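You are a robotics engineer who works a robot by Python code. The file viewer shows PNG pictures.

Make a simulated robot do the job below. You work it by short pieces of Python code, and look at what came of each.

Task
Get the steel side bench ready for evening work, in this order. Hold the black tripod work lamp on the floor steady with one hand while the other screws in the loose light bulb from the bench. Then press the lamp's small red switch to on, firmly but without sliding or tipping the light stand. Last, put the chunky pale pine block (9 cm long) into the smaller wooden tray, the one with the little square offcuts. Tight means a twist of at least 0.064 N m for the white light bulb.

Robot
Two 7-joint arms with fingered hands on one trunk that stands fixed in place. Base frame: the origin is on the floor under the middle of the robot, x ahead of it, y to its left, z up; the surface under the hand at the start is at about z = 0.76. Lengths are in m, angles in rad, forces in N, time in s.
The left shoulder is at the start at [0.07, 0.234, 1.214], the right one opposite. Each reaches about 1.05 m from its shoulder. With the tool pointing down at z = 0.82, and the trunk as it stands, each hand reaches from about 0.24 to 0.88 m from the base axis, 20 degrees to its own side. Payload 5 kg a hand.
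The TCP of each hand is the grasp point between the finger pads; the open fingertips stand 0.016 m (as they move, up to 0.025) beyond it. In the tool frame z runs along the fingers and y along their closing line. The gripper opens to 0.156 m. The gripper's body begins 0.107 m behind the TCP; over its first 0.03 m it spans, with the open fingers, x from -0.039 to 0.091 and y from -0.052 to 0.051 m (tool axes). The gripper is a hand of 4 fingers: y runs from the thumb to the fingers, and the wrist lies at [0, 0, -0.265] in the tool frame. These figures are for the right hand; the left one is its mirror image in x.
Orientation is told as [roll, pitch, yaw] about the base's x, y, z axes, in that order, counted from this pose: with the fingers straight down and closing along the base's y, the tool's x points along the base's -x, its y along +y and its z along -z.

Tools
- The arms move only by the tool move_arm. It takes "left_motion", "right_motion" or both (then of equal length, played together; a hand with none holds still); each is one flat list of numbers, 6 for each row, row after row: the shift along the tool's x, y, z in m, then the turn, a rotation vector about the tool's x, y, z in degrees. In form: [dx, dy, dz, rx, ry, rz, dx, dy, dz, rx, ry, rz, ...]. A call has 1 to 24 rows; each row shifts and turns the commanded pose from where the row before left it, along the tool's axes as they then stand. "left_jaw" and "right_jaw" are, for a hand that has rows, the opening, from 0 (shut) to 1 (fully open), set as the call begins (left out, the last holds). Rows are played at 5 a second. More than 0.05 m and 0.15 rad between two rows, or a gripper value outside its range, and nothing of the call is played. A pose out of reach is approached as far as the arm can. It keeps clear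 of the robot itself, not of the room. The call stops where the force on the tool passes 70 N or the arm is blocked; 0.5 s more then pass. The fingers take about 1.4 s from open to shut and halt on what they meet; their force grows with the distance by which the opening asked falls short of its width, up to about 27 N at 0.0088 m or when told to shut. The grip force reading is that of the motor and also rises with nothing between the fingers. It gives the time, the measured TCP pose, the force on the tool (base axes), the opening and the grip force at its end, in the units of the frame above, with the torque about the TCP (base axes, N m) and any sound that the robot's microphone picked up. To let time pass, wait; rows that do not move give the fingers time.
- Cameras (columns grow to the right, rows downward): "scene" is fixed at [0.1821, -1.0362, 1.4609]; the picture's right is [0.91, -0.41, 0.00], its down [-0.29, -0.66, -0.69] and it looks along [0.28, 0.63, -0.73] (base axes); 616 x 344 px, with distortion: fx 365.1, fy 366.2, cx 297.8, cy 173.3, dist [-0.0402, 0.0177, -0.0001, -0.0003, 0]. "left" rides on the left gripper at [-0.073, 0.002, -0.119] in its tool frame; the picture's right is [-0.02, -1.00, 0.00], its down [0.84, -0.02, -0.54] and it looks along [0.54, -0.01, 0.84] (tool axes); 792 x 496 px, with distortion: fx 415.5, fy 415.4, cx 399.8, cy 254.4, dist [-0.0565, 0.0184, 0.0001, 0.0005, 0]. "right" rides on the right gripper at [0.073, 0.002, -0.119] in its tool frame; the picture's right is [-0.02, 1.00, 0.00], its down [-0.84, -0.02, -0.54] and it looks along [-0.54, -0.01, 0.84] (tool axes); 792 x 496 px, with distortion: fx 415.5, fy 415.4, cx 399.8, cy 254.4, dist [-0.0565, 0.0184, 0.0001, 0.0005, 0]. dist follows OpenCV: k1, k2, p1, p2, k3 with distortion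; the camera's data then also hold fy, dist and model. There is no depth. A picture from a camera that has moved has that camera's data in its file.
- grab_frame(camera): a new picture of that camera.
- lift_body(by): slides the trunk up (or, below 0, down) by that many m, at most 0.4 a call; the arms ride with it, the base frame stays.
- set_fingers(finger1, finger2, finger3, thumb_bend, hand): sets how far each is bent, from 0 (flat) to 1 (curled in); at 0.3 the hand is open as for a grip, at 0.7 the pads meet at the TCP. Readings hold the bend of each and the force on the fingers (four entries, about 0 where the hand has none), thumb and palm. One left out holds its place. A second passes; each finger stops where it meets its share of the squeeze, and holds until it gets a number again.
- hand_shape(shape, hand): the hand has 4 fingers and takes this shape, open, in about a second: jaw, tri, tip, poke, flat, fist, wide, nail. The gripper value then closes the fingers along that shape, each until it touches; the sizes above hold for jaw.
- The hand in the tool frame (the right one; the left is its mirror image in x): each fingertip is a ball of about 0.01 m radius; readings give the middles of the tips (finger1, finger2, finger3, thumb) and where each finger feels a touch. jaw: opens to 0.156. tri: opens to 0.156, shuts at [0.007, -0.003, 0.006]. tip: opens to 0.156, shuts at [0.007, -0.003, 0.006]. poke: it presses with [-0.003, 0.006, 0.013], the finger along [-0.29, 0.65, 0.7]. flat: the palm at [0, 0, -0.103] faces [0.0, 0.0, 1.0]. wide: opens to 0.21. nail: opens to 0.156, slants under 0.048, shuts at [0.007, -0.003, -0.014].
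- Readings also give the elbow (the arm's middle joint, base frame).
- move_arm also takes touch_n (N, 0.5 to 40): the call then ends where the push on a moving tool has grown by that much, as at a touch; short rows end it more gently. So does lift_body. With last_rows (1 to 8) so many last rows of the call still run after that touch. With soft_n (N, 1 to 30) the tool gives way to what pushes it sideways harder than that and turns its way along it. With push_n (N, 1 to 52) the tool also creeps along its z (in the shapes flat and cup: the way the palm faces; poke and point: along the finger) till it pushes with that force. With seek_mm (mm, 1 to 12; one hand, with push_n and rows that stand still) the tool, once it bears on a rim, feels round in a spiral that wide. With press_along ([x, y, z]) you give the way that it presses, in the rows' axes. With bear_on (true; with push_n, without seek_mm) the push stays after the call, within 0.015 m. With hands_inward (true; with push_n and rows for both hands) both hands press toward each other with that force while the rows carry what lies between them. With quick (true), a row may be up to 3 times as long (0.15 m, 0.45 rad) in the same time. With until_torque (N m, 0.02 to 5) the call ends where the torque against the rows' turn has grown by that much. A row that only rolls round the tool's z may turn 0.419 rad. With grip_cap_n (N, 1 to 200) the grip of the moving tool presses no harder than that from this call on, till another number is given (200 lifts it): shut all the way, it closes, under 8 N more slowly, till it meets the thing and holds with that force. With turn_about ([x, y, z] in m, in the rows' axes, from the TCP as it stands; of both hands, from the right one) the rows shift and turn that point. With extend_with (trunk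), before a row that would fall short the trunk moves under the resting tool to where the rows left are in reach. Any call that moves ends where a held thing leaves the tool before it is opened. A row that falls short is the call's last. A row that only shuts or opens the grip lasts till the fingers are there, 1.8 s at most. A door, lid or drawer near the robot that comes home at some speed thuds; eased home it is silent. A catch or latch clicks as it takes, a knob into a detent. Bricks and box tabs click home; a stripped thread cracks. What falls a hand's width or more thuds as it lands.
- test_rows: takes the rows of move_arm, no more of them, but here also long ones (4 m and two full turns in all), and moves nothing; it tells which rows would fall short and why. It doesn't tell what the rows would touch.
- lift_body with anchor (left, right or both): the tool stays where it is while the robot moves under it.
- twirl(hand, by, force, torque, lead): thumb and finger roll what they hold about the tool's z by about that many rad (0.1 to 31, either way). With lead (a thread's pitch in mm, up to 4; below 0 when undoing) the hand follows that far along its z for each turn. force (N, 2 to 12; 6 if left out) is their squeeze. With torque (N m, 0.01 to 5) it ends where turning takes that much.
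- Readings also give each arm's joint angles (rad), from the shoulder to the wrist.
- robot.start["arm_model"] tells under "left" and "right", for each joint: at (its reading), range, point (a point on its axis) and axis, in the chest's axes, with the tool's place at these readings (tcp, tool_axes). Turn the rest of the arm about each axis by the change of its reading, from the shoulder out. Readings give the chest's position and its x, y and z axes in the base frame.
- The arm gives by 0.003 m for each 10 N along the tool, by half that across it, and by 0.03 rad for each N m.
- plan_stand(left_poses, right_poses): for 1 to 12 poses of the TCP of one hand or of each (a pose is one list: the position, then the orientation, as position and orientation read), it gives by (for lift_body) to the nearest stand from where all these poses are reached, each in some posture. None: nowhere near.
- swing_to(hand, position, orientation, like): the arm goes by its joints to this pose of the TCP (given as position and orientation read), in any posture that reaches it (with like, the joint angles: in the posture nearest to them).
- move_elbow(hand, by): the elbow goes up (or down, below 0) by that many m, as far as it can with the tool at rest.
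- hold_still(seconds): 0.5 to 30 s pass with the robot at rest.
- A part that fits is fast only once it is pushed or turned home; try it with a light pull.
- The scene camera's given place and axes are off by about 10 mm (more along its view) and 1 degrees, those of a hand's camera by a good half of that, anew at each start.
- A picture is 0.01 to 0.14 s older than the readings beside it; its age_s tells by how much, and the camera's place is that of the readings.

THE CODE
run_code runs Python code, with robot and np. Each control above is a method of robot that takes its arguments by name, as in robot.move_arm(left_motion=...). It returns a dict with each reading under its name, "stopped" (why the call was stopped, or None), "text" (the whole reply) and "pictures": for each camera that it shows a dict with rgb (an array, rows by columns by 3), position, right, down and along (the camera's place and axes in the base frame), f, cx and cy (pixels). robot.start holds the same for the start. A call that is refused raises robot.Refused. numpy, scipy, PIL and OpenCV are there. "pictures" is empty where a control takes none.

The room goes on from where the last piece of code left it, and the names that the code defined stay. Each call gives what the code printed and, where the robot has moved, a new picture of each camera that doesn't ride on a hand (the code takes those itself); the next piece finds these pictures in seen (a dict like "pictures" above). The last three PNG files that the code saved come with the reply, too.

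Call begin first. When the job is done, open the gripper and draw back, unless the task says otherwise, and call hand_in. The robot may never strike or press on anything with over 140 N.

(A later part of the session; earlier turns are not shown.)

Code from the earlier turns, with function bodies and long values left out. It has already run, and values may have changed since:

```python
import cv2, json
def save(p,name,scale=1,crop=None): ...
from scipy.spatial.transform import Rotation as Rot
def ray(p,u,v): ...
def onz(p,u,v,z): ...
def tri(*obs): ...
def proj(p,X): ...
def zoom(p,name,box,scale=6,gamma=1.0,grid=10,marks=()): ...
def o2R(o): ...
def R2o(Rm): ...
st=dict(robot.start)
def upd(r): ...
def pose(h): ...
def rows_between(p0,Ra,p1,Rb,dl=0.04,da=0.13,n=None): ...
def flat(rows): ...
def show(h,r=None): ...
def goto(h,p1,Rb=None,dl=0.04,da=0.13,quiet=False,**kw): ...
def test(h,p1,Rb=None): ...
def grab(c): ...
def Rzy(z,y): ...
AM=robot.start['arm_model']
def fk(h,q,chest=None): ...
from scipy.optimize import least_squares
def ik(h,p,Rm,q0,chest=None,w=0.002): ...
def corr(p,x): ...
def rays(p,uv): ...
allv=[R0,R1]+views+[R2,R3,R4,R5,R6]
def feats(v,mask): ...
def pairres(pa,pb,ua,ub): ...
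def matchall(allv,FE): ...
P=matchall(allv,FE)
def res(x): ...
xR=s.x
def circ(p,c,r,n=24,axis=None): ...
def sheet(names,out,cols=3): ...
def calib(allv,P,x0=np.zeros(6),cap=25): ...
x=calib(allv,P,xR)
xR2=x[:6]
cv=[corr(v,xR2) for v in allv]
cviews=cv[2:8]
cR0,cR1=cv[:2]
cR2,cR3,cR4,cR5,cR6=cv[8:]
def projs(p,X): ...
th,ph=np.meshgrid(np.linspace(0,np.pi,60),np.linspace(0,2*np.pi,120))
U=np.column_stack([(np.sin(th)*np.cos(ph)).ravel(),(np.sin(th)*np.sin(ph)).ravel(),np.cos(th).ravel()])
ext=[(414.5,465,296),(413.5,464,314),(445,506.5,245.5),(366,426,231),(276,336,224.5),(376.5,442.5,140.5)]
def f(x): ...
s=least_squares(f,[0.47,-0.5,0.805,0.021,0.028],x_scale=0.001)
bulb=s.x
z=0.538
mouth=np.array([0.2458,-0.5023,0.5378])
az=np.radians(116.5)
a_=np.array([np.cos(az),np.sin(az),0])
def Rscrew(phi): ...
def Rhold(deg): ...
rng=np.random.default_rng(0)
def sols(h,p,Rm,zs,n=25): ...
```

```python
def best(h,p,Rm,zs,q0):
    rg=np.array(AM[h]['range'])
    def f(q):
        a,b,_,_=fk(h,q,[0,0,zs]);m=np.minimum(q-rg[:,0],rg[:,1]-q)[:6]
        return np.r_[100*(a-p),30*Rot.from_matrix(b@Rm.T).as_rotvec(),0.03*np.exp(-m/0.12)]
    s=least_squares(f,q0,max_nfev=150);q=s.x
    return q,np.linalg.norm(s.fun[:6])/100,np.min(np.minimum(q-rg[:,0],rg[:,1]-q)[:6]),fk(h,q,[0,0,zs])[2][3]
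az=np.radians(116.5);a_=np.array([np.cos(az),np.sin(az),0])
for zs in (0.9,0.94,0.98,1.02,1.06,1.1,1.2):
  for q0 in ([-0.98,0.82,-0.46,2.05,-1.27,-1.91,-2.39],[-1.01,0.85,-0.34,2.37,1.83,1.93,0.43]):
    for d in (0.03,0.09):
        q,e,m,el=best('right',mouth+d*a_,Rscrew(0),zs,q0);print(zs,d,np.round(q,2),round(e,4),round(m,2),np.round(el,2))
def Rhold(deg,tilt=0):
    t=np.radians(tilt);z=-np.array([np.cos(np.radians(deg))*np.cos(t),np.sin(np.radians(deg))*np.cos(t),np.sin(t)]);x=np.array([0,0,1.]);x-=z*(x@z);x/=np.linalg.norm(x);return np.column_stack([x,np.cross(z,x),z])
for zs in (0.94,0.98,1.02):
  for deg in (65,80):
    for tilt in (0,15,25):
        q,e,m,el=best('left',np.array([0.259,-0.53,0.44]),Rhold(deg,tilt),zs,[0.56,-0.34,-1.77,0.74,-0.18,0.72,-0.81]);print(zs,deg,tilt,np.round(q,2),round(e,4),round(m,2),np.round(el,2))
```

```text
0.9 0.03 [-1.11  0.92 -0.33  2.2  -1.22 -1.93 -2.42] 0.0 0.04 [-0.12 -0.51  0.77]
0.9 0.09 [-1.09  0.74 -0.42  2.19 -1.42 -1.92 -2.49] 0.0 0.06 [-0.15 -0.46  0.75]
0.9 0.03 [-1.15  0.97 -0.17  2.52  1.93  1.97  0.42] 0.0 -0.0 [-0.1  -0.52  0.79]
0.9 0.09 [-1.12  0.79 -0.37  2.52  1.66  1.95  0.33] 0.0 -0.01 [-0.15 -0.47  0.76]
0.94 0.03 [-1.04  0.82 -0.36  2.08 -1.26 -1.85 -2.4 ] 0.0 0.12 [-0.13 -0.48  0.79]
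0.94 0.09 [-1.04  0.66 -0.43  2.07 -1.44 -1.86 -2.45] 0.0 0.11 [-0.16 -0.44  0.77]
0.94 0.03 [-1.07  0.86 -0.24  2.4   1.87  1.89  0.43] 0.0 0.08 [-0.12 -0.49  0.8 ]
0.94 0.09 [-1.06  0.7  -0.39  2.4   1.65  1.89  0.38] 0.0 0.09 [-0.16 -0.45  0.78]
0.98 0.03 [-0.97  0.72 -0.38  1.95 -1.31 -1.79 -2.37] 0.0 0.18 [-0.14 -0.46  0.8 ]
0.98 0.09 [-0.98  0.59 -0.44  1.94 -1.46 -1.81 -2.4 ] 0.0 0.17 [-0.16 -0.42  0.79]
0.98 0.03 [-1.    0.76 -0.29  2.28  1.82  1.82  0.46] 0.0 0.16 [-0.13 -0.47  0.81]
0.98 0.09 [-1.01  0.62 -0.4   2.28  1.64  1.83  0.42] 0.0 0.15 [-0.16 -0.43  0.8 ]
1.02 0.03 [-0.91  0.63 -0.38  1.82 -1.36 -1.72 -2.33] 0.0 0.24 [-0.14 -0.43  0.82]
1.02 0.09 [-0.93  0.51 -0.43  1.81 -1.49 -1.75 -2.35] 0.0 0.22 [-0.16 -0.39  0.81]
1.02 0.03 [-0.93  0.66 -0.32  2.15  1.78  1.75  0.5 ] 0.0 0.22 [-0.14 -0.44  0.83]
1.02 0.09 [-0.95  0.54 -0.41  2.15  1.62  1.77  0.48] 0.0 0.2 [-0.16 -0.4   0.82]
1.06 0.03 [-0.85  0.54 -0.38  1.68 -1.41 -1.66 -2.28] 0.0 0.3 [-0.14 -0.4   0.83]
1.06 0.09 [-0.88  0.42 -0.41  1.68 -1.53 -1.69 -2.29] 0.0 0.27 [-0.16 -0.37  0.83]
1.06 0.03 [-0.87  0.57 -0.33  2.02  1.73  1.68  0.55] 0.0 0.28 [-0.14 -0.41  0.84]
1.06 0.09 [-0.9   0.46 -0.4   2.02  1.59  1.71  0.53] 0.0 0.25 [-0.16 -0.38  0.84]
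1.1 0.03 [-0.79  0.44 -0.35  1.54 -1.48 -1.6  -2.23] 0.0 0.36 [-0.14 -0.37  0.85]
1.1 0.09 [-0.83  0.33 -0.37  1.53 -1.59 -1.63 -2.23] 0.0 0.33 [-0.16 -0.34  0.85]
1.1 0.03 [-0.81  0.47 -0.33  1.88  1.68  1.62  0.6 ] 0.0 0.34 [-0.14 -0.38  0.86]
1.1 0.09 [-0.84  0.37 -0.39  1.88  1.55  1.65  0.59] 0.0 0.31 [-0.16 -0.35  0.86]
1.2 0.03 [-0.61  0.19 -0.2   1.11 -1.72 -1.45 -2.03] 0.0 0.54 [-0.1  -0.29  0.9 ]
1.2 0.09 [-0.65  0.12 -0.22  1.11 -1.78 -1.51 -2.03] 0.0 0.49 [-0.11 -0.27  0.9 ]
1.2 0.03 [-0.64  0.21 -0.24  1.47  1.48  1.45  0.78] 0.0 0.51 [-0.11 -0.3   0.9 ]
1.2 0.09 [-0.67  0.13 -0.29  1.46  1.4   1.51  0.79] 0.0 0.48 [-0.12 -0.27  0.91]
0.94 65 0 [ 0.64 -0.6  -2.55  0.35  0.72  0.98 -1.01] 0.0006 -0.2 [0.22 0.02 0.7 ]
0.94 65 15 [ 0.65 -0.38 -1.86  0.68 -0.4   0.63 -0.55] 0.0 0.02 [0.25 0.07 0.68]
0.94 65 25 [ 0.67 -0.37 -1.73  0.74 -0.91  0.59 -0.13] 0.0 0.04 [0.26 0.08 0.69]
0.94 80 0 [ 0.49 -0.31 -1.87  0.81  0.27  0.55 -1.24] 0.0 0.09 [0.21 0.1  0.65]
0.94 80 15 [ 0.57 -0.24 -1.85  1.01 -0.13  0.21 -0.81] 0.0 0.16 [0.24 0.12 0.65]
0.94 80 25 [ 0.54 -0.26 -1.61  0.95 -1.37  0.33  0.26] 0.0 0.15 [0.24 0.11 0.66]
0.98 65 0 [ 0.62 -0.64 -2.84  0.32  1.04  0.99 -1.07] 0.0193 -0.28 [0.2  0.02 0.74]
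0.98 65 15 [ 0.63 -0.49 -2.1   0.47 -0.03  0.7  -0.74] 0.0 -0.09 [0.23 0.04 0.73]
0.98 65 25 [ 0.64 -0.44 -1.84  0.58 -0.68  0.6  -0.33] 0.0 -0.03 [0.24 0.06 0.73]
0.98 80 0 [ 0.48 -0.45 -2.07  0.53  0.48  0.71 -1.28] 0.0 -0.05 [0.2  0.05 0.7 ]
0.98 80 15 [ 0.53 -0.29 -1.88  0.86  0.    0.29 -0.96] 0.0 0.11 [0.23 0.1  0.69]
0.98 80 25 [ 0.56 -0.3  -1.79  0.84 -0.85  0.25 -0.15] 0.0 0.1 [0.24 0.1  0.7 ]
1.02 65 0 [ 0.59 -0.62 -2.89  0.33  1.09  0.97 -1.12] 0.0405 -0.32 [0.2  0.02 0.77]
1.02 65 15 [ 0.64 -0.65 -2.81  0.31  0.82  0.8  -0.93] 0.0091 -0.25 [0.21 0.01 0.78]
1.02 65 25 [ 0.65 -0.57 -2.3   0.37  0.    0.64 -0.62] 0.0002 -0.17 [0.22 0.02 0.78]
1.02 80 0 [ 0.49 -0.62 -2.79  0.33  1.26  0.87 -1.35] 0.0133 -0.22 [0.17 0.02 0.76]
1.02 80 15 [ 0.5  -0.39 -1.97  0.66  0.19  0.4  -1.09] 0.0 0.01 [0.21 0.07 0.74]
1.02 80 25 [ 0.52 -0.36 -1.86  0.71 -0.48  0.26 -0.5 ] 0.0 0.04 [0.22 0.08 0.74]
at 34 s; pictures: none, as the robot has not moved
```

```python
def settle(h,p,Rm,n=2,**kw):
    for k in range(n):
        p0,Ra=pose(h)
        if np.linalg.norm(p0-p)<0.0005 and np.linalg.norm(Rot.from_matrix(Ra.T@Rm).as_rotvec())<0.003: break
        rows=rows_between(p0,Ra,np.array(p),Rm)+[[0]*6]*2
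        upd(robot.move_arm(**{h+'_motion':flat(rows)},**kw))
    show(h)
def gR(): return corr(grab('right'),xR2)
Rp=o2R([0,0,1.40])
goto('right',[bulb[0],bulb[1],0.93],Rp,right_jaw=0.45)
goto('right',[bulb[0],bulb[1],0.875],Rp,dl=0.02)
settle('right',np.array([bulb[0],bulb[1],0.875]),Rp)
print(st['right_fingertips'],st['right_joint angles'])
v=gR();p,Rm=pose('right')
tips=[p+Rm@np.array(t) for t in st['right_fingertips']]
mk=sum([circ(v,t,0.01,12) for t in tips],[])+circ(v,bulb[:3],bulb[3],12,[0,0,1])+[proj(v,bulb[:3]+[0,0,bulb[4]])]
zoom(v,'a.png',(200,60,600,380),3.5,0.8,50,mk)
```

```text
right t 36.6 p [ 0.4722 -0.5024  0.9309] o [-0.002  0.004  1.41 ] F [0.2, 0.1, -0.6] M [0.0, -0.01, -0.02] w 0.0701 g 0.1 elb [0.0735, -0.5639, 1.3236] stop None
right t 37.5 p [ 0.4717 -0.4973  0.8729] o [ 0.001 -0.005  1.391] F [-0.1, -0.3, 0.0] M [0.03, 0.01, -0.03] w 0.0702 g 0.1 elb [0.0882, -0.5768, 1.2989] stop None
right t 38.9 p [ 0.4695 -0.5006  0.8744] o [ 0.    -0.005  1.401] F [-0.1, -0.7, 0.9] M [-0.01, -0.02, -0.01] w 0.0702 g 0.0 elb [0.0877, -0.5739, 1.3023] stop None
[[0.0221, 0.0437, 0.0056], [-0.0222, 0.0433, 0.0065], [-0.0221, -0.0438, 0.0046], [0.0212, -0.0453, 0.0065]] [0.157, 1.854, -0.527, 1.812, -1.361, 1.161, 0.269]
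at 39 s; pictures: scene, a.png
```

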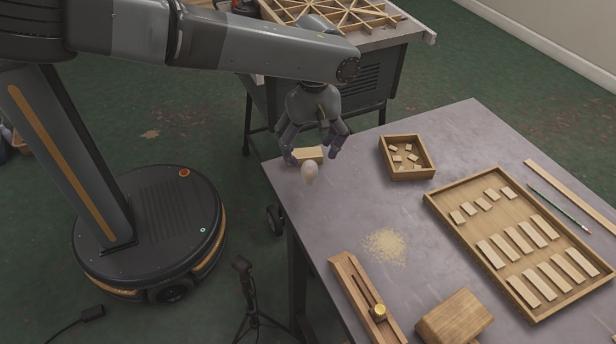

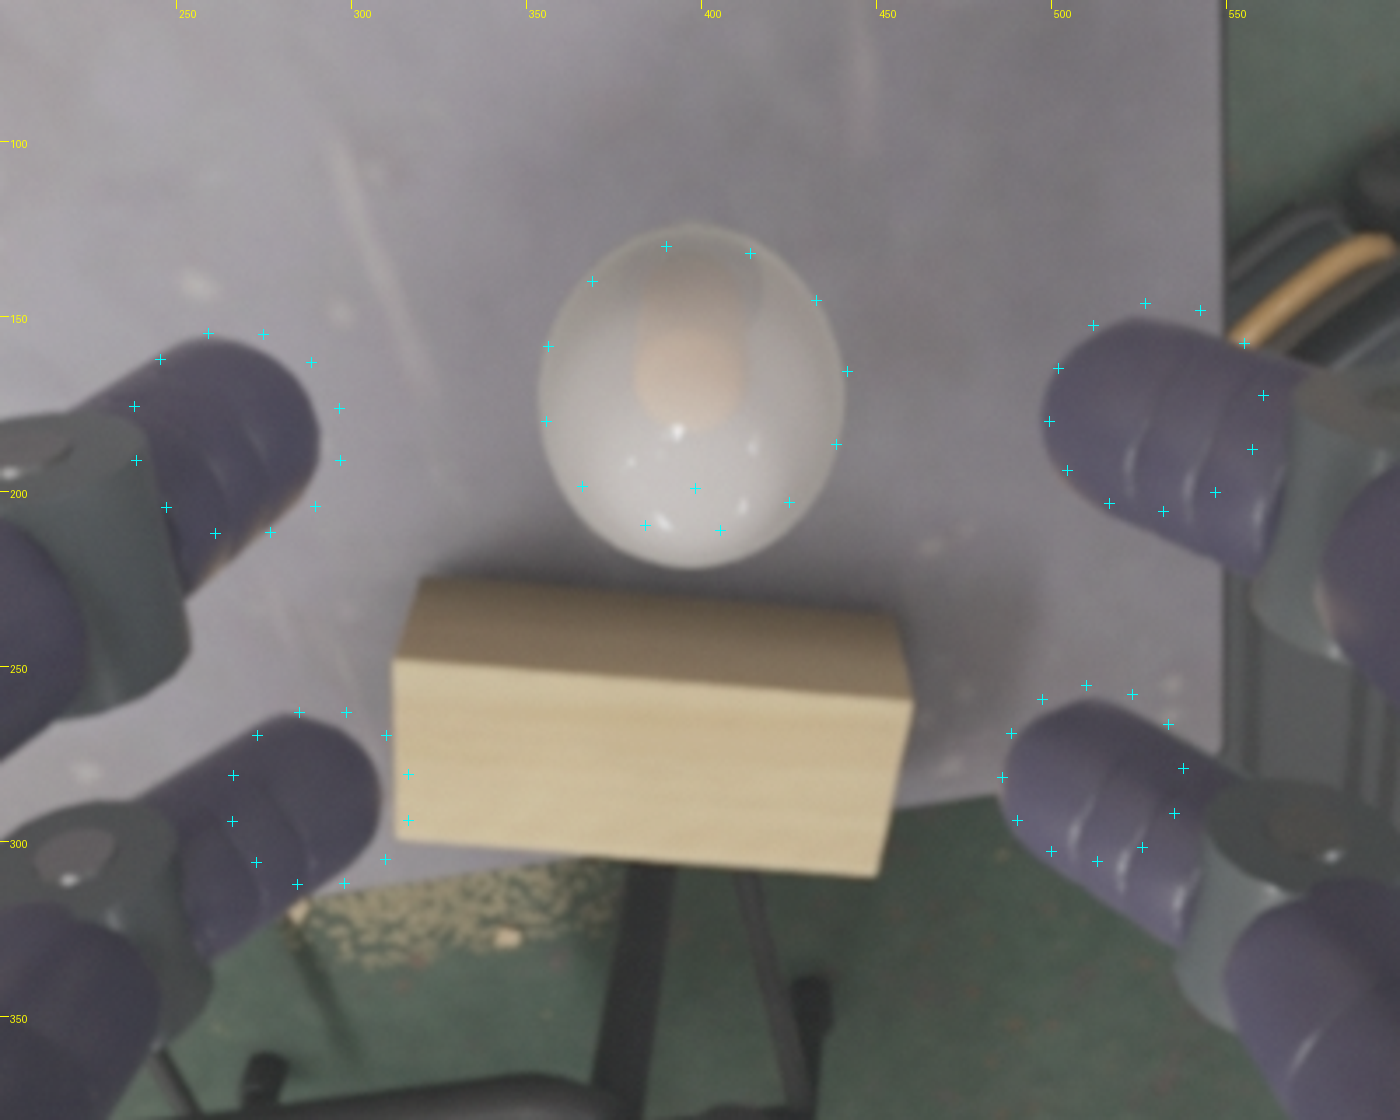

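```python
def mv(h,rows,**kw):
    r=upd(robot.move_arm(**{h+'_motion':flat(rows)},**kw));show(h);return r
Z6=[0]*6
def nudge(h,p,Rm=None,gain=1.0,**kw):
    p0,Ra=pose(h)
    if Rm is None: Rm=Ra
    rows=rows_between(p0,Ra,np.array(p),Rm,dl=0.01,da=0.05)
    return mv(h,[list(np.array(r)*gain) for r in rows]+[Z6]*3,**kw)
mv('right',[[0,0,0.01,0,0,0]]*6+[Z6]*3,touch_n=4)
tg=np.array([bulb[0]-0.0004,bulb[1],0.8135])
nudge('right',tg,Rp,0.8)
v=gR();p,Rm=pose('right')
tips=[p+Rm@np.array(t) for t in st['right_fingertips']]
mk=sum([circ(v,t,0.01,12) for t in tips],[])+circ(v,bulb[:3],bulb[3],12,[0,0,1])+[proj(v,bulb[:3]+[0,0,bulb[4]])]
zoom(v,'a.png',(200,60,600,380),3.5,0.8,50,mk)
```

```text
right t 42.1 p [ 0.4696 -0.5002  0.8139] o [ 0.    -0.005  1.401] F [0.6, 0.3, 0.2] M [-0.02, 0.04, -0.03] w 0.0702 g 0.0 elb [0.0963, -0.5801, 1.259] stop None
right t 43.0 p [ 0.4702 -0.5015  0.8141] o [0.001 0.003 1.399] F [0.3, -0.8, 0.8] M [0.0, 0.03, -0.02] w 0.0702 g 0.1 elb [0.0934, -0.5848, 1.2561] stop None
at 43 s; pictures: scene, a.png
```

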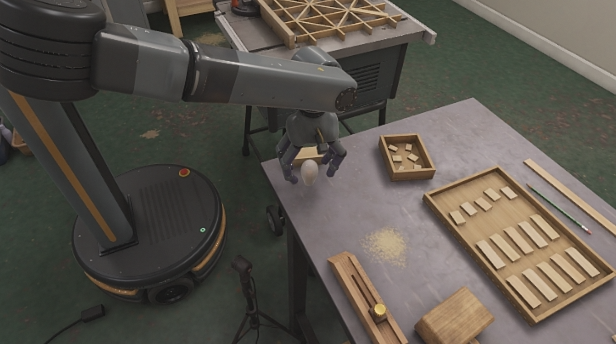

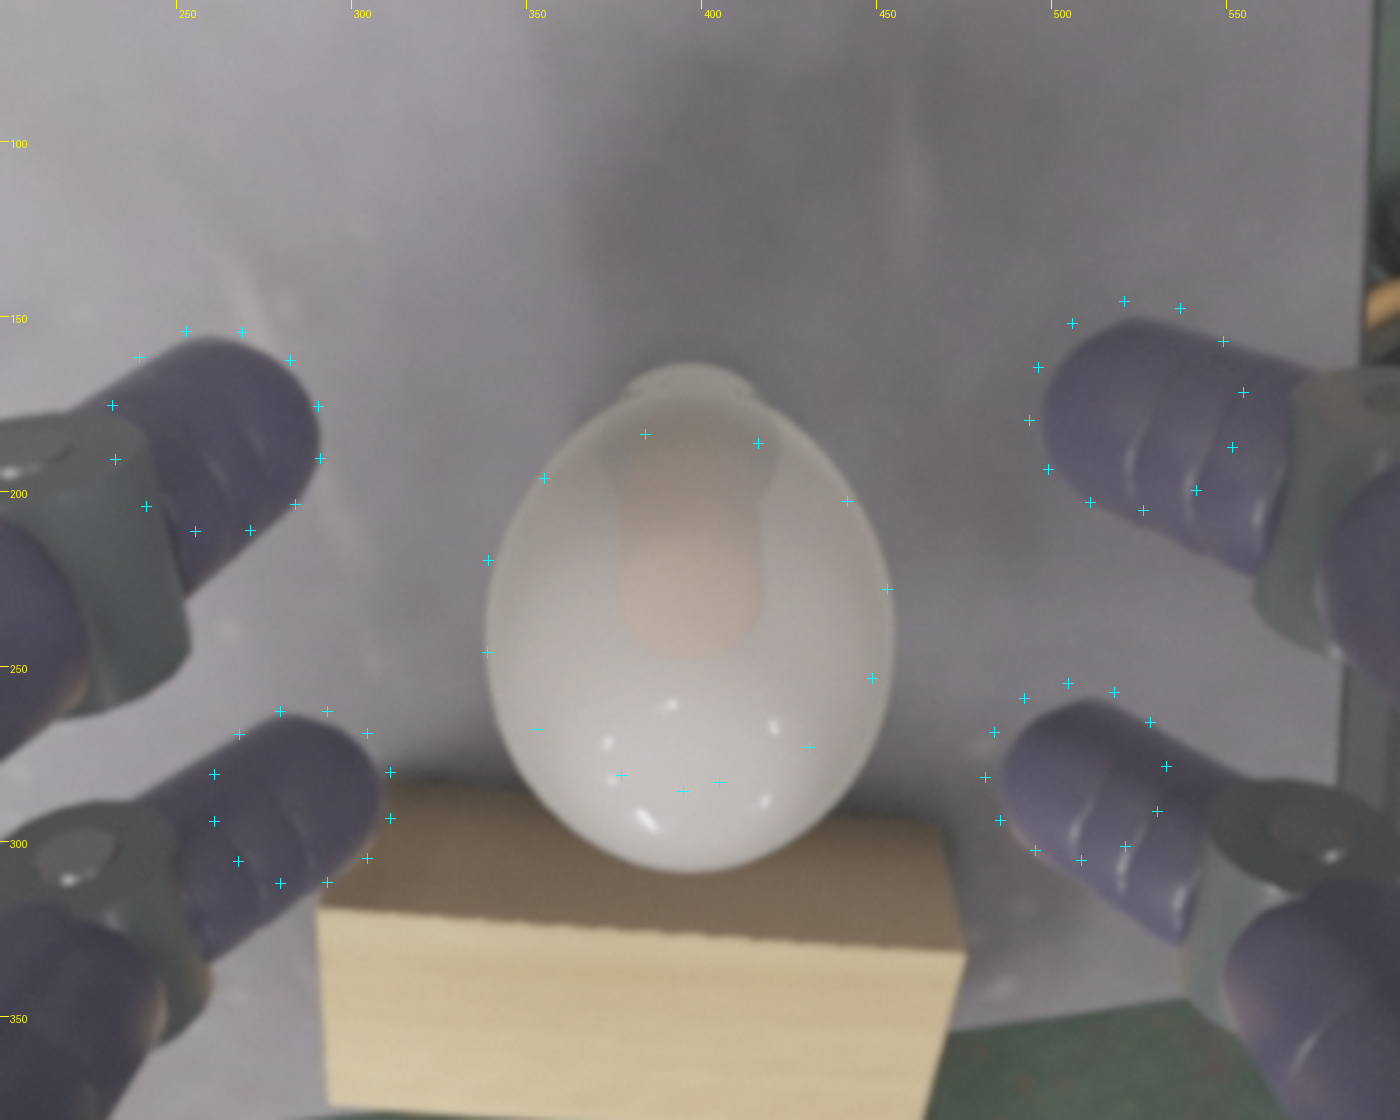

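```python
r=mv('right',[Z6]*8,right_jaw=0.0,grip_cap_n=7)
print(r['text'])
v=gR()
zoom(v,'a.png',(200,60,600,380),3.0,0.8,50)
```

```text
right t 46.4 p [ 0.4702 -0.5015  0.8138] o [0.001 0.003 1.399] F [-1.0, -0.5, -0.1] M [0.0, -0.04, -0.02] w 0.0183 g 7.0 elb [0.0934, -0.5848, 1.2561] stop None
time_s: 46.4
left_position: [0.6013, -0.0222, 1.074]
left_orientation: [0.0, -0.001, -0.001]
left_ft_force: [0.7, 0.5, 0.5]
left_mean force: [0.08, -0.01, -0.14]
left_moment: [-0.02, -0.05, 0.02]
left_grip_width: 0.1561
left_grasp_force: 0.0
left_shape: jaw
left_bend: [0.3, 0.3, 0.3, 0.3]
left_finger forces: [0.0, 0.0, 0.1, 0.1, 0.1, 0.1]
left_fingertips: [[-0.022, 0.0885, 0.0059], [0.0218, 0.0884, 0.0062], [0.0218, -0.0884, 0.0055], [-0.0214, -0.0872, 0.0065]]
left_joint angles: [1.613, 0.4, -1.346, 1.384, -1.578, 1.815, -0.583]
left_elbow: [0.4098, 0.339, 1.234]
right_position: [0.4702, -0.5015, 0.8138]
right_orientation: [0.001, 0.003, 1.399]
right_ft_force: [-1.0, -0.5, -0.1]
right_mean force: [-0.01, 0.13, 0.25]
right_moment: [0.0, -0.04, -0.02]
right_grip_width: 0.0183
right_grasp_force: 7.0
right_shape: jaw
right_bend: [0.66, 0.65, 0.66, 0.66]
right_finger forces: [5.1, 6.1, 5.2, 0.1, 4.8, 0.0]
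right_fingertips: [[0.0215, 0.018, 0.0048], [-0.0223, 0.0187, 0.0063], [-0.0214, -0.0178, 0.0062], [0.0228, -0.0162, 0.0062]]
right_touch: [[0.0164, 0.0121, 0.0059], [-0.0171, 0.0143, 0.0058], [-0.0173, -0.0126, 0.0056], [0.0169, -0.0112, 0.0063]]
right_joint angles: [0.082, 1.73, -0.506, 1.763, -1.487, 1.131, 0.297]
right_elbow: [0.0934, -0.5848, 1.2561]
right joints allow a turn about the tool's z of: [2.793, -3.142]
trunk travel left (down, up): [-0.6, 0.34]
chest position: [0.0, 0.0005, 1.215]
chest axes: [[1.0, 0.0, -0.0002], [0.0, 1.0, 0.0002], [0.0002, -0.0002, 1.0]]
at 46 s; pictures: scene, a.png
```

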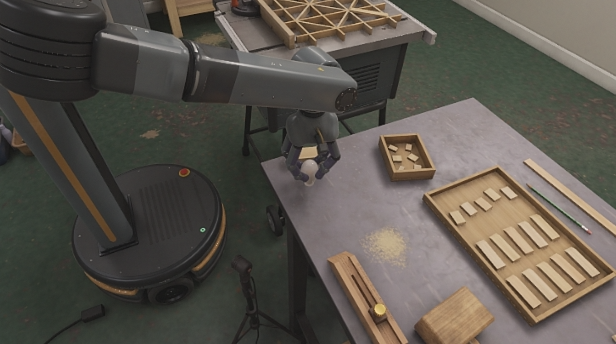

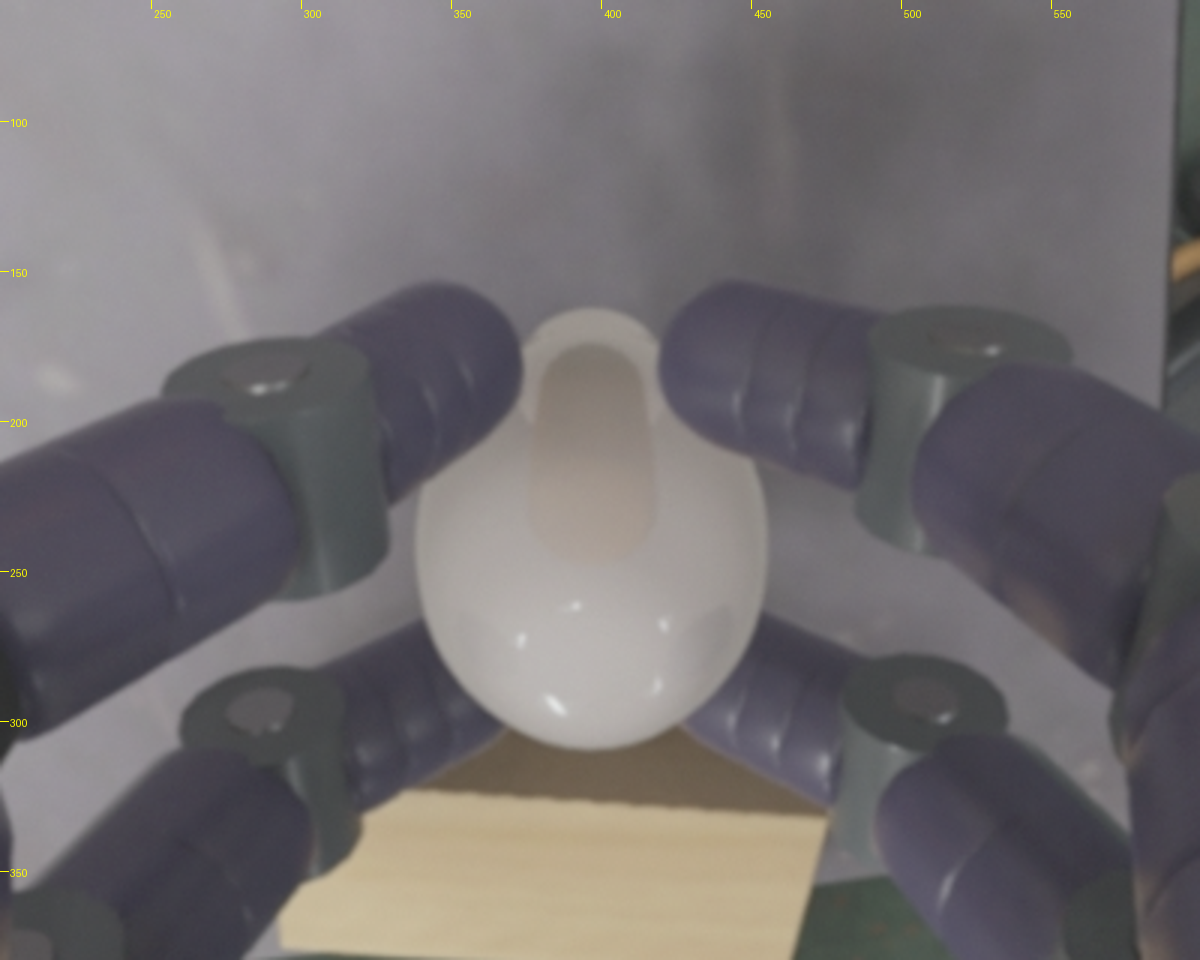

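```python
vgrip=v
mv('right',[[0,0,-0.008,0,0,0]]*3+[[0,0,-0.02,0,0,0]]*5)
goto('right',[0.22,-0.58,0.94],o2R([0,0,1.0]),dl=0.03)
print(st['right_finger forces'],st['right_touch'],st['right_joint angles'])
v=gR()
zoom(v,'a.png',(200,60,600,380),3.0,0.8,50)
chest=np.array(st['chest position'])
pR=mouth+0.09*a_+[0,0,0.36]
qA,e,m,el=best('right',pR,Rscrew(0),chest[2],[-1.04,0.66,-0.43,2.07,-1.44,-1.86,-2.45]);print(qA,e,m,el)
pR=mouth+0.09*a_+[0,0,0.25]
qA,e,m,el=best('right',pR,Rscrew(0),chest[2],[-1.04,0.66,-0.43,2.07,-1.44,-1.86,-2.45]);print(qA,e,m,el)
q0=np.array(st['right_joint angles'])
for t in np.linspace(0,1,11):
    a,b,pts,_=fk('right',q0+(qA-q0)*t);print(np.round(a,2),np.round(b[:,2],2),np.round(pts[3],2),np.round(pts[5],2))
test('right',pR,Rscrew(0));
```

```text
right t 48.6 p [ 0.4696 -0.4985  0.9389] o [0.001 0.003 1.399] F [0.0, -0.3, -0.4] M [0.01, 0.03, -0.01] w 0.0182 g 7.0 elb [0.0727, -0.5679, 1.3324] stop None
right t 50.8 p [ 0.2193 -0.5823  0.9387] o [ 0.    -0.007  1.006] F [-0.1, -0.9, -0.8] M [-0.05, -0.03, 0.0] w 0.0187 g 7.3 elb [-0.1352, -0.4554, 1.401] stop None
[5.3, 6.9, 6.9, 0.0, 5.9, 0.0] [[0.0153, 0.0131, 0.0062], [-0.0173, 0.014, 0.0058], [-0.0176, -0.0128, 0.0058], [0.0165, -0.011, 0.0063]] [0.848, 2.56, -1.395, 2.159, -1.168, 1.052, 0.108]
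[-1.1604  0.8354 -0.4023  2.3227 -1.4009 -1.9873 -2.5393] 5.13124443443966e-06 -0.008458078972616523 [-0.1431 -0.4853  1.0887]
[-1.0048  0.6176 -0.4363  1.9944 -1.4493 -1.8277 -2.4222] 2.4750300243412206e-07 0.14711565344450017 [-0.1628 -0.4255  1.0312]
[ 0.22 -0.58  0.94] [ 0.    0.01 -1.  ] [-0.13 -0.45  1.4 ] [ 0.22 -0.58  1.2 ]
[ 0.31 -0.56  0.89] [ 0.15 -0.02 -0.99] [-0.07 -0.5   1.4 ] [ 0.27 -0.55  1.15]
[ 0.39 -0.5   0.84] [ 0.31  0.05 -0.95] [-0.   -0.54  1.37] [ 0.31 -0.51  1.09]
[ 0.45 -0.41  0.79] [ 0.47  0.19 -0.86] [ 0.05 -0.57  1.33] [ 0.32 -0.46  1.02]
[ 0.48 -0.33  0.77] [ 0.63  0.32 -0.71] [ 0.08 -0.58  1.26] [ 0.32 -0.41  0.96]
[ 0.5  -0.26  0.76] [ 0.77  0.35 -0.53] [ 0.09 -0.58  1.19] [ 0.29 -0.36  0.9 ]
[ 0.5  -0.24  0.77] [ 0.9   0.26 -0.34] [ 0.07 -0.57  1.13] [ 0.26 -0.31  0.86]
[ 0.48 -0.26  0.78] [ 0.98  0.02 -0.2 ] [ 0.03 -0.55  1.07] [ 0.22 -0.26  0.83]
[ 0.43 -0.31  0.78] [ 0.94 -0.3  -0.13] [-0.03 -0.52  1.03] [ 0.18 -0.23  0.81]
[ 0.34 -0.37  0.77] [ 0.76 -0.64 -0.08] [-0.1  -0.48  1.02] [ 0.13 -0.2   0.8 ]
[ 0.2  -0.42  0.79] [ 0.45 -0.89  0.  ] [-0.16 -0.43  1.03] [ 0.09 -0.18  0.79]
right hand would fall short: row 4, 5, 6, 7, 8, 9, 10, 11, 12, 13 (row 4: joint 2, 4 at its end (1 is at the shoulder); short by 0.011 m and 0.087 rad; another posture of the arm reaches the last pose; with extend_with the robot looks for a place from which the rows are in reach)
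right fingertips at the last pose, as now bent (base frame): [[0.194, -0.435, 0.81], [0.193, -0.437, 0.766], [0.226, -0.421, 0.766], [0.225, -0.421, 0.81]]
at 51 s; pictures: scene, a.png
```

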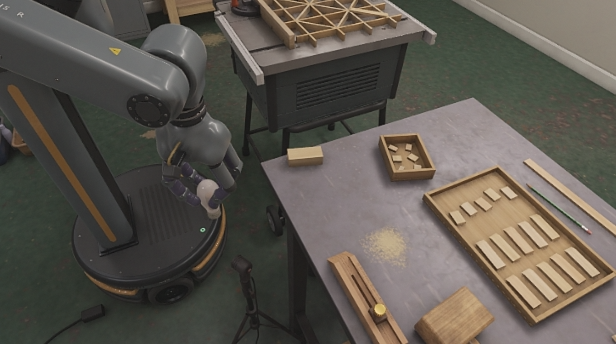

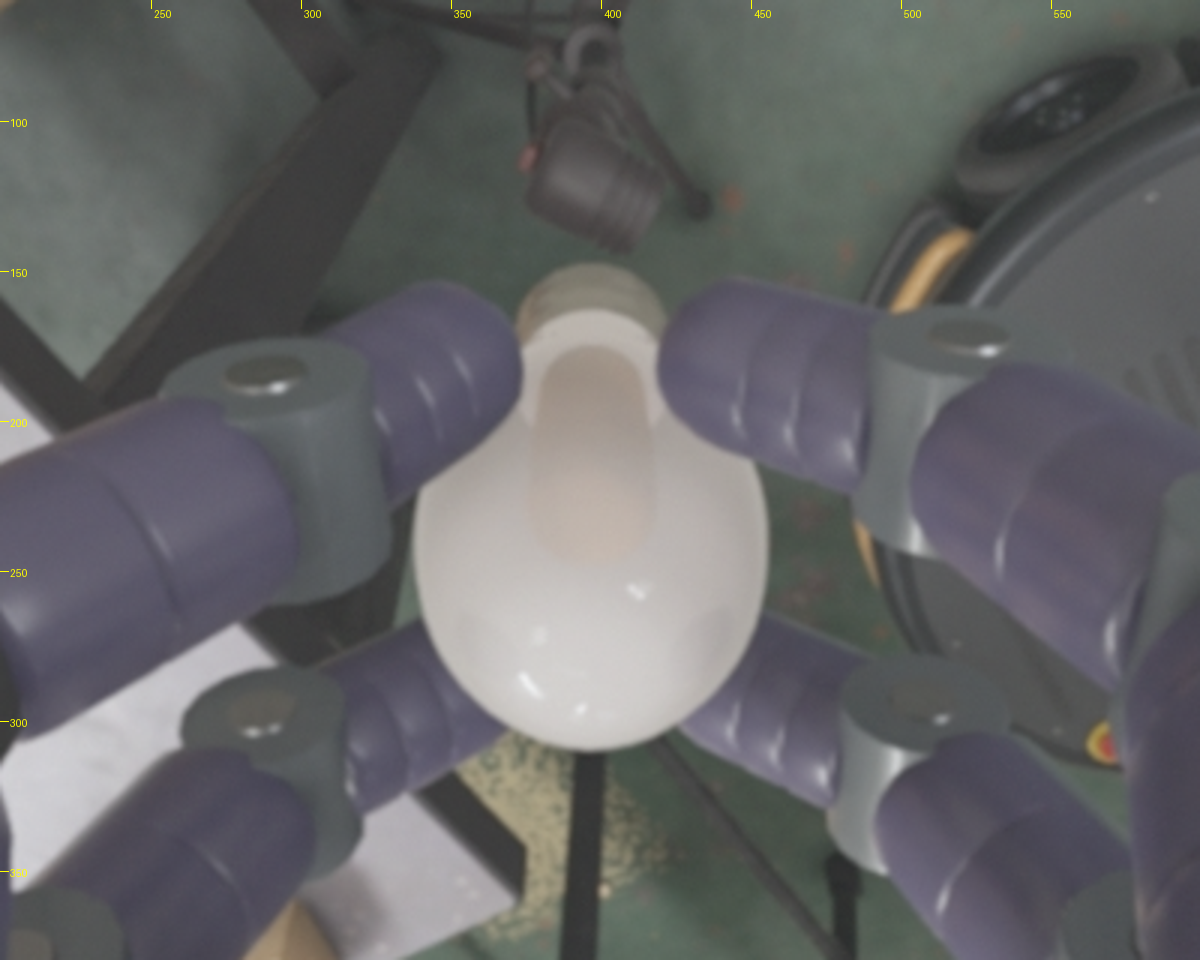

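```python
def boxd(P,lo,hi):
    return np.linalg.norm(np.maximum(np.maximum(np.array(lo)-P,P-np.array(hi)),0),axis=1)
def spheres(h,q,zs,held=0.06,half=0.06):
    a,b,pts,axs=fk(h,q,[0,0,zs]);S=[]
    for t in np.linspace(0,1,5): S.append(np.r_[pts[1]+(pts[3]-pts[1])*t,0.075])
    for t in np.linspace(0,1,6): S.append(np.r_[pts[3]+(pts[4]+axs[4]*((pts[5]-pts[4])@axs[4])-pts[3])*t,0.06])
    S.append(np.r_[pts[5],0.075])
    for z in (-0.2,-0.14,-0.08,-0.03): S.append(np.r_[a+b[:,2]*z,half])
    S.append(np.r_[a+b[:,2]*(held-0.02),0.025])
    S.append(np.r_[a+b@np.array([0.075 if h=='right' else -0.075,0,-0.125]),0.025])
    return np.array(S)
def clear(h,q,zs,**k):
    S=spheres(h,q,zs,**k);P=S[:,:3];r=S[:,3]
    d=dict(bench=min((boxd(P,[0.38,-1.8,0.71],[1.13,-0.38,0.80])-r).min(),(boxd(P,[0.40,-1.8,0],[1.13,-0.55,0.75])-r).min()),bin=(boxd(P,[0.48,-0.6,0],[0.8,-0.24,0.6])-r).min(),saw=(boxd(P,[0.46,-0.16,0.0],[1.2,0.8,0.93])-r).min(),
      lamp=(boxd(P,[0.235,-0.56,0],[0.285,-0.50,0.56])-r).min(),col=(boxd(P[5:],[-0.2,-0.08,0],[-0.04,0.08,zs])-r[5:]).min(),chest=(boxd(P[8:],[-0.15,-0.15,zs-0.2],[0.17,0.15,zs+0.2])-r[8:]).min())
    return d
def pathclear(h,qa,qb,zs,**k):
    ds=[clear(h,qa+(qb-qa)*t,zs,**k) for t in np.linspace(0,1,15)]
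    return {n:round(float(min(d[n] for d in ds)),3) for n in ds[0]}
zs=1.214
q0=np.array(st['right_joint angles'])
qB,e,m,el=best('right',pR,Rscrew(0),zs,[-1.06,0.7,-0.39,2.4,1.65,1.89,0.38]);print(qB,e,m,el)
print(pathclear('right',q0,qB,zs))
for t in np.linspace(0,1,11):
    a,b,pts,_=fk('right',q0+(qB-q0)*t);print(np.round(a,2),np.round(b[:,2],2),np.round(pts[3],2),np.round(pts[5],2))
# waypoint: arm joints first, tool pointing down-ish
for j5,j6 in [(0.0,0.6),(-0.5,0.6),(0.5,0.9),(-1.0,0.3)]:
    q1=np.r_[qB[:3],2.0,j5,j6,0.2];a,b,pts,_=fk('right',q1);print(j5,j6,a,b[:,2],pathclear('right',q0,q1,zs),pathclear('right',q1,qB,zs))
print('A')
for j5,j6 in [(-1.4,0.0),(-1.4,0.5),(-1.4,-0.5)]:
    q1=np.r_[qA[:4],j5,j6,-1];a,b,pts,_=fk('right',q1);print(j5,j6,a,b[:,2],pathclear('right',q0,q1,zs),pathclear('right',q1,qA,zs))
```

```text
[-1.0287  0.6544 -0.3989  2.3312  1.6428  1.8526  0.4047] 4.886700274849052e-07 0.12326525865299742 [-0.1601 -0.4372  1.0403]
{'bench': 0.039, 'bin': 0.242, 'saw': 0.09, 'lamp': 0.194, 'col': 0.09, 'chest': 0.069}
[ 0.22 -0.58  0.94] [ 0.    0.01 -1.  ] [-0.13 -0.45  1.4 ] [ 0.22 -0.58  1.2 ]
[ 0.25 -0.45  0.92] [-0.12  0.34 -0.93] [-0.07 -0.5   1.4 ] [ 0.29 -0.55  1.17]
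[ 0.26 -0.33  0.93] [-0.26  0.66 -0.71] [-0.   -0.54  1.38] [ 0.33 -0.5   1.11]
[ 0.27 -0.22  0.96] [-0.34  0.88 -0.34] [ 0.05 -0.57  1.33] [ 0.36 -0.46  1.05]
[ 0.28 -0.16  1.02] [-0.29  0.95  0.11] [ 0.08 -0.58  1.27] [ 0.36 -0.41  0.99]
[ 0.32 -0.14  1.07] [-0.09  0.85  0.52] [ 0.09 -0.59  1.2 ] [ 0.34 -0.37  0.93]
[ 0.36 -0.17  1.08] [0.21 0.57 0.79] [ 0.07 -0.58  1.13] [ 0.31 -0.33  0.87]
[ 0.4  -0.24  1.05] [0.52 0.18 0.84] [ 0.03 -0.56  1.08] [ 0.26 -0.29  0.83]
[ 0.39 -0.32  0.98] [ 0.71 -0.25  0.66] [-0.03 -0.53  1.04] [ 0.2  -0.25  0.8 ]
[ 0.33 -0.38  0.88] [ 0.69 -0.64  0.34] [-0.09 -0.49  1.03] [ 0.14 -0.21  0.79]
[ 0.2  -0.42  0.79] [ 0.45 -0.89  0.  ] [-0.16 -0.44  1.04] [ 0.09 -0.18  0.79]
0.0 0.6 [ 0.2841 -0.0948  0.7032] [ 0.723   0.6805 -0.1192] {'bench': 0.028, 'bin': 0.211, 'saw': 0.104, 'lamp': 0.226, 'col': 0.11, 'chest': 0.163} {'bench': 0.032, 'bin': 0.203, 'saw': 0.061, 'lamp': 0.194, 'col': 0.09, 'chest': 0.087}
-0.5 0.6 [ 0.2368 -0.0303  0.7173] [ 0.5039  0.8489 -0.1594] {'bench': 0.033, 'bin': 0.214, 'saw': 0.139, 'lamp': 0.226, 'col': 0.11, 'chest': 0.163} {'bench': 0.056, 'bin': 0.255, 'saw': 0.067, 'lamp': 0.194, 'col': 0.09, 'chest': 0.087}
0.5 0.9 [ 0.3174 -0.1901  0.7347] [0.9325 0.3495 0.091 ] {'bench': 0.015, 'bin': 0.171, 'saw': 0.056, 'lamp': 0.2, 'col': 0.11, 'chest': 0.155} {'bench': 0.018, 'bin': 0.171, 'saw': 0.078, 'lamp': 0.194, 'col': 0.09, 'chest': 0.087}
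-1.0 0.3 [ 0.2111 -0.0269  0.6471] [ 0.4185  0.7593 -0.4983] {'bench': 0.02, 'bin': 0.185, 'saw': 0.139, 'lamp': 0.194, 'col': 0.11, 'chest': 0.156} {'bench': 0.056, 'bin': 0.259, 'saw': 0.067, 'lamp': 0.194, 'col': 0.09, 'chest': 0.087}
A
-1.4 0.0 [ 0.2306 -0.0412  0.6185] [ 0.5376  0.552  -0.6374] {'bench': 0.006, 'bin': 0.156, 'saw': 0.124, 'lamp': 0.171, 'col': 0.093, 'chest': 0.144} {'bench': 0.054, 'bin': 0.125, 'saw': 0.114, 'lamp': 0.154, 'col': 0.09, 'chest': 0.154}
-1.4 0.5 [0.1405 0.0417 0.6651] [ 0.1972  0.865  -0.4614] {'bench': 0.039, 'bin': 0.203, 'saw': 0.171, 'lamp': 0.175, 'col': 0.091, 'chest': 0.144} {'bench': 0.054, 'bin': 0.124, 'saw': 0.114, 'lamp': 0.154, 'col': 0.09, 'chest': 0.154}
-1.4 -0.5 [ 0.2858 -0.1598  0.6133] [ 0.7464  0.1039 -0.6573] {'bench': -0.026, 'bin': 0.108, 'saw': 0.06, 'lamp': 0.181, 'col': 0.093, 'chest': 0.144} {'bench': 0.056, 'bin': 0.126, 'saw': 0.114, 'lamp': 0.152, 'col': 0.09, 'chest': 0.154}
at 51 s; pictures: none, as the robot has not moved
```

```python
r=upd(robot.lift_body(by=0.12));print(st['chest position'],r['stopped'])
def swing_q(h,q):
    a,b,_,_=fk(h,q)
    r=upd(robot.swing_to(hand=h,position=[float(x) for x in a],orientation=[float(x) for x in R2o(b)],like=[float(x) for x in q]))
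    print(np.round(q,2),np.array(st[h+'_joint angles']),np.array(st[h+'_position']),st[h+'_grasp_force'],r['stopped']);return r
q0=np.array(st['right_joint angles']);q0[1]=min(q0[1],2.5)
q1=np.r_[qA[:4],-1.4,0.5,-1.0]
zs=st['chest position'][2]
print(pathclear('right',q0,q1,zs),pathclear('right',q1,qA,zs))
for t in (0.33,0.66,1.0):
    r=swing_q('right',q0+(q1-q0)*t)
    if r['stopped']: break
```

```text
[0.0014, -0.0006, 1.3347] None
{'bench': 0.081, 'bin': 0.279, 'saw': 0.172, 'lamp': 0.288, 'col': 0.091, 'chest': 0.143} {'bench': 0.049, 'bin': 0.173, 'saw': 0.114, 'lamp': 0.251, 'col': 0.09, 'chest': 0.154}
[ 0.24  1.88 -1.08  2.1  -1.25  0.87 -0.25] [ 0.255  1.88  -1.089  2.107 -1.253  0.874 -0.25 ] [ 0.2695 -0.3589  0.8662] 7.2 None
[-0.37  1.26 -0.76  2.05 -1.32  0.69 -0.62] [-0.356  1.26  -0.778  2.049 -1.323  0.686 -0.614] [ 0.1813 -0.0793  0.7924] 6.7 None
[-1.    0.62 -0.44  1.99 -1.4   0.5  -1.  ] [-0.991  0.641 -0.456  1.998 -1.382  0.478 -1.002] [0.1421 0.041  0.7857] 6.7 None
at 61 s; pictures: scene
```

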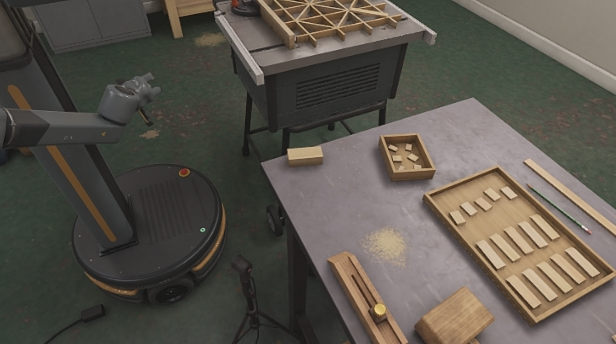

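```python
for t in (0.35,0.7,1.0):
    r=swing_q('right',q1+(qA-q1)*t)
    if r['stopped']: break
print(st['right_touch'])
zs=st['chest position'][2]
qL0=np.array(st['left_joint angles'])
stem=np.array([0.259,-0.5295])
RH=Rhold(75,5)
for z1 in (0.90,0.92,0.94):
    qH,e,m,el=best('left',np.r_[stem,0.425],RH,z1,[0.56,-0.34,-1.77,0.74,-0.18,0.72,-0.81]);print(z1,qH,e,m,el,clear('left',qH,z1,held=0.01))
pL=np.r_[stem,0.425]-RH[:,2]*0.2
qL1,e,m,el=best('left',pL,RH,0.93,qH);print(pL,qL1,e,m,el)
for t in np.linspace(0,1,11):
    a,b,pts,_=fk('left',qL0+(qL1-qL0)*t);print(np.round(a,2),np.round(b[:,2],2),np.round(pts[3],2),np.round(pts[5],2))
print(pathclear('left',qL0,qL1,zs,held=0.01))
def between(qa,qb,zs):
    A=spheres('left',qa,zs,held=0.01);B=spheres('right',qb,zs)
    D=np.linalg.norm(A[:,None,:3]-B[None,:,:3],axis=2)-A[:,None,3]-B[None,:,3];return round(D.min(),3),np.unravel_index(D.argmin(),D.shape)
print([between(qL0+(qL1-qL0)*t,qA,zs)[0] for t in np.linspace(0,1,11)])
print([{k:round(v,2) for k,v in clear('left',qL1,z,held=0.01).items()} for z in (1.33,1.2,1.1,1.0,0.93)])
```

```text
[-1.    0.62 -0.44  1.99 -1.42 -0.31 -1.5 ] [-0.997  0.632 -0.449  2.    -1.395 -0.328 -1.504] [ 0.2733 -0.1139  0.733 ] 6.7 None
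[-1.    0.62 -0.44  1.99 -1.43 -1.13 -2.  ] [-1.009  0.62  -0.433  1.998 -1.436 -1.124 -1.993] [ 0.2923 -0.3111  0.7945] 7.4 None
[-1.    0.62 -0.44  1.99 -1.45 -1.83 -2.42] [-1.007  0.613 -0.431  2.002 -1.45  -1.822 -2.428] [ 0.2078 -0.422   0.9084] 7.3 None
[[0.0164, 0.0135, 0.0062], [-0.0175, 0.0137, 0.0057], [-0.017, -0.0137, 0.0057], [0.0169, -0.011, 0.0059]]
0.9 [ 0.568  -0.2686 -1.8383  0.91   -0.0117  0.4669 -0.9417] 3.7511379746594984e-07 0.13279804286593794 [0.2403 0.11   0.6169] {'bench': np.float64(0.08211529982197824), 'bin': np.float64(0.07768819043220994), 'saw': np.float64(0.10053042957065149), 'lamp': np.float64(-0.06), 'col': np.float64(0.2218670665578501), 'chest': np.float64(0.16736602142853343)}
0.92 [ 0.5501 -0.3038 -1.8647  0.8225  0.0343  0.5161 -0.9842] 7.608323929939757e-07 0.09761502289083557 [0.2321 0.0987 0.6373] {'bench': np.float64(0.08211549305781293), 'bin': np.float64(0.07768712115224786), 'saw': np.float64(0.10052956792686692), 'lamp': np.float64(-0.06), 'col': np.float64(0.21274796012683045), 'chest': np.float64(0.17535576577973475)}
0.94 [ 0.5356 -0.3489 -1.9088  0.7206  0.1015  0.5725 -1.0288] 1.9154700069582877e-06 0.05250286292320133 [0.2236 0.0845 0.6597] {'bench': np.float64(0.0821160665313099), 'bin': np.float64(0.07768647533791435), 'saw': np.float64(0.10052864493303539), 'lamp': np.float64(-0.06), 'col': np.float64(0.20363979580948938), 'chest': np.float64(0.182706560207443)}
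[ 0.3106 -0.337   0.4424] [ 0.578   0.2537 -1.7073  1.3451 -0.2624  0.5564 -0.8142] 1.5578013323094722e-10 0.6551688486695002 [0.2564 0.2905 0.6359]
[ 0.6  -0.02  1.19] [ 0. -0. -1.] [0.41 0.34 1.35] [ 0.6  -0.02  1.46]
[ 0.57 -0.07  1.14] [-0.16 -0.14 -0.98] [0.41 0.34 1.32] [ 0.61 -0.03  1.4 ]
[ 0.53 -0.11  1.09] [-0.31 -0.28 -0.91] [0.41 0.33 1.28] [ 0.61 -0.04  1.33]
[ 0.49 -0.15  1.06] [-0.44 -0.41 -0.8 ] [0.4  0.33 1.25] [ 0.61 -0.04  1.27]
[ 0.45 -0.19  1.03] [-0.53 -0.53 -0.66] [0.39 0.32 1.21] [ 0.6  -0.05  1.2 ]
[ 0.42 -0.23  1.01] [-0.58 -0.64 -0.51] [0.38 0.32 1.18] [ 0.58 -0.06  1.14]
[ 0.4  -0.26  0.99] [-0.58 -0.74 -0.36] [0.36 0.31 1.15] [ 0.55 -0.06  1.08]
[ 0.38 -0.29  0.96] [-0.53 -0.82 -0.23] [0.34 0.31 1.11] [ 0.52 -0.07  1.02]
[ 0.36 -0.31  0.93] [-0.45 -0.88 -0.13] [0.31 0.3  1.09] [ 0.48 -0.07  0.97]
[ 0.34 -0.32  0.89] [-0.35 -0.93 -0.09] [0.29 0.3  1.06] [ 0.43 -0.08  0.92]
[ 0.31 -0.34  0.85] [-0.26 -0.96 -0.09] [0.26 0.29 1.04] [ 0.38 -0.08  0.87]
{'bench': 0.046, 'bin': 0.204, 'saw': -0.066, 'lamp': 0.288, 'col': 0.274, 'chest': 0.2}
[np.float64(0.317), np.float64(0.317), np.float64(0.317), np.float64(0.31), np.float64(0.256), np.float64(0.208), np.float64(0.166), np.float64(0.13), np.float64(0.096), np.float64(0.066), np.float64(0.044)]
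[{'bench': np.float64(0.04), 'bin': np.float64(0.2), 'saw': np.float64(0.01), 'lamp': np.float64(0.29), 'col': np.float64(0.27), 'chest': np.float64(0.2)}, {'bench': np.float64(0.03), 'bin': np.float64(0.12), 'saw': np.float64(0.01), 'lamp': np.float64(0.19), 'col': np.float64(0.27), 'chest': np.float64(0.2)}, {'bench': np.float64(0.07), 'bin': np.float64(0.08), 'saw': np.float64(0.01), 'lamp': np.float64(0.14), 'col': np.float64(0.27), 'chest': np.float64(0.2)}, {'bench': np.float64(0.16), 'bin': np.float64(0.08), 'saw': np.float64(0.01), 'lamp': np.float64(0.13), 'col': np.float64(0.27), 'chest': np.float64(0.2)}, {'bench': np.float64(0.2), 'bin': np.float64(0.08), 'saw': np.float64(0.01), 'lamp': np.float64(0.13), 'col': np.float64(0.27), 'chest': np.float64(0.2)}]
at 67 s; pictures: scene
```

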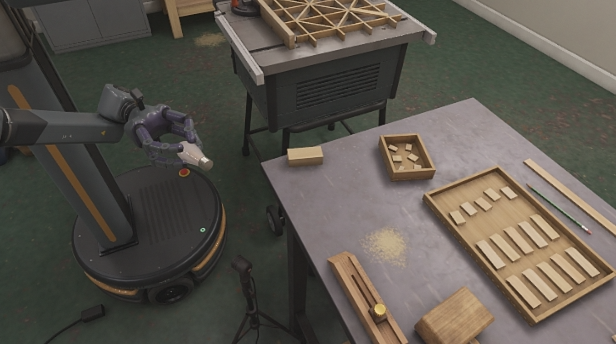

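```python
Rw2=Rhold(86,5);p2=np.array([0.275,-0.25,zs-0.49])
qL2,e,m,el=best('left',p2,Rw2,zs,qL1);print(qL2,e,m,el)
Rw1=Rhold(80,45);p1=np.array([0.33,-0.13,zs-0.28])
qw1,e=ik('left',p1,Rw1,(qL0+qL2)/2,[0,0,zs]);print(qw1,e)
for qa,qb in((qL0,qw1),(qw1,qL2)):
    print(pathclear('left',qa,qb,zs,held=0.01),min(between(qa+(qb-qa)*t,qA,zs)[0] for t in np.linspace(0,1,11)))
    for t in np.linspace(0,1,5):
        a,b,pts,_=fk('left',qa+(qb-qa)*t);print(np.round(a,2),np.round(b[:,2],2),np.round(pts[3],2),np.round(pts[5],2))
print([{k:round(float(v),2) for k,v in clear('left',qL2,z,held=0.01).items()} for z in (1.33,1.2,1.1,1.0,0.93)])
print([{k:round(float(v),2) for k,v in clear('right',qA,z).items()} for z in (1.33,1.2,1.1,1.0,0.93)])
```

```text
[ 0.1375  0.4995 -1.3377  1.6076 -0.6548  0.494  -0.7458] 6.841337358750489e-10 0.9009036689647146 [0.1218 0.3741 1.0137]
[ 0.8935  0.8058 -1.2289  2.218  -1.6666  0.9999  1.0389] 6.136928699936378e-05
{'bench': 0.326, 'bin': 0.437, 'saw': 0.086, 'lamp': 0.588, 'col': 0.315, 'chest': 0.111} 0.172
[ 0.6  -0.02  1.19] [ 0. -0. -1.] [0.41 0.34 1.35] [ 0.6  -0.02  1.46]
[ 0.56 -0.05  1.12] [-0.01 -0.17 -0.98] [0.39 0.37 1.3 ] [ 0.56 -0.01  1.38]
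[ 0.5  -0.08  1.07] [-0.03 -0.35 -0.93] [0.37 0.41 1.25] [0.51 0.01 1.32]
[ 0.42 -0.11  1.05] [-0.08 -0.53 -0.84] [0.33 0.44 1.2 ] [0.44 0.03 1.27]
[ 0.33 -0.13  1.05] [-0.12 -0.7  -0.71] [0.28 0.47 1.18] [0.36 0.05 1.24]
{'bench': 0.136, 'bin': 0.26, 'saw': 0.027, 'lamp': 0.34, 'col': 0.191, 'chest': 0.105} 0.046
[ 0.33 -0.13  1.05] [-0.12 -0.7  -0.71] [0.28 0.47 1.18] [0.36 0.05 1.24]
[ 0.3  -0.17  1.03] [-0.32 -0.81 -0.5 ] [0.26 0.44 1.12] [0.39 0.04 1.16]
[ 0.3  -0.21  1.  ] [-0.34 -0.9  -0.26] [0.23 0.42 1.08] [0.39 0.03 1.07]
[ 0.3  -0.24  0.94] [-0.23 -0.97 -0.11] [0.18 0.4  1.04] [0.36 0.02 0.97]
[ 0.28 -0.25  0.84] [-0.07 -0.99 -0.09] [0.12 0.37 1.01] [0.29 0.01 0.87]
[{'bench': 0.13, 'bin': 0.26, 'saw': 0.09, 'lamp': 0.34, 'col': 0.19, 'chest': 0.18}, {'bench': 0.13, 'bin': 0.17, 'saw': 0.09, 'lamp': 0.26, 'col': 0.19, 'chest': 0.18}, {'bench': 0.15, 'bin': 0.14, 'saw': 0.09, 'lamp': 0.22, 'col': 0.19, 'chest': 0.18}, {'bench': 0.21, 'bin': 0.14, 'saw': 0.09, 'lamp': 0.22, 'col': 0.19, 'chest': 0.18}, {'bench': 0.27, 'bin': 0.14, 'saw': 0.09, 'lamp': 0.22, 'col': 0.19, 'chest': 0.18}]
[{'bench': 0.15, 'bin': 0.36, 'saw': 0.28, 'lamp': 0.3, 'col': 0.09, 'chest': 0.15}, {'bench': 0.13, 'bin': 0.28, 'saw': 0.28, 'lamp': 0.18, 'col': 0.09, 'chest': 0.15}, {'bench': 0.13, 'bin': 0.24, 'saw': 0.28, 'lamp': 0.1, 'col': 0.09, 'chest': 0.15}, {'bench': 0.17, 'bin': 0.23, 'saw': 0.28, 'lamp': 0.02, 'col': 0.09, 'chest': 0.15}, {'bench': 0.17, 'bin': 0.23, 'saw': 0.28, 'lamp': 0.02, 'col': 0.09, 'chest': 0.15}]
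at 67 s; pictures: none, as the robot has not moved
```

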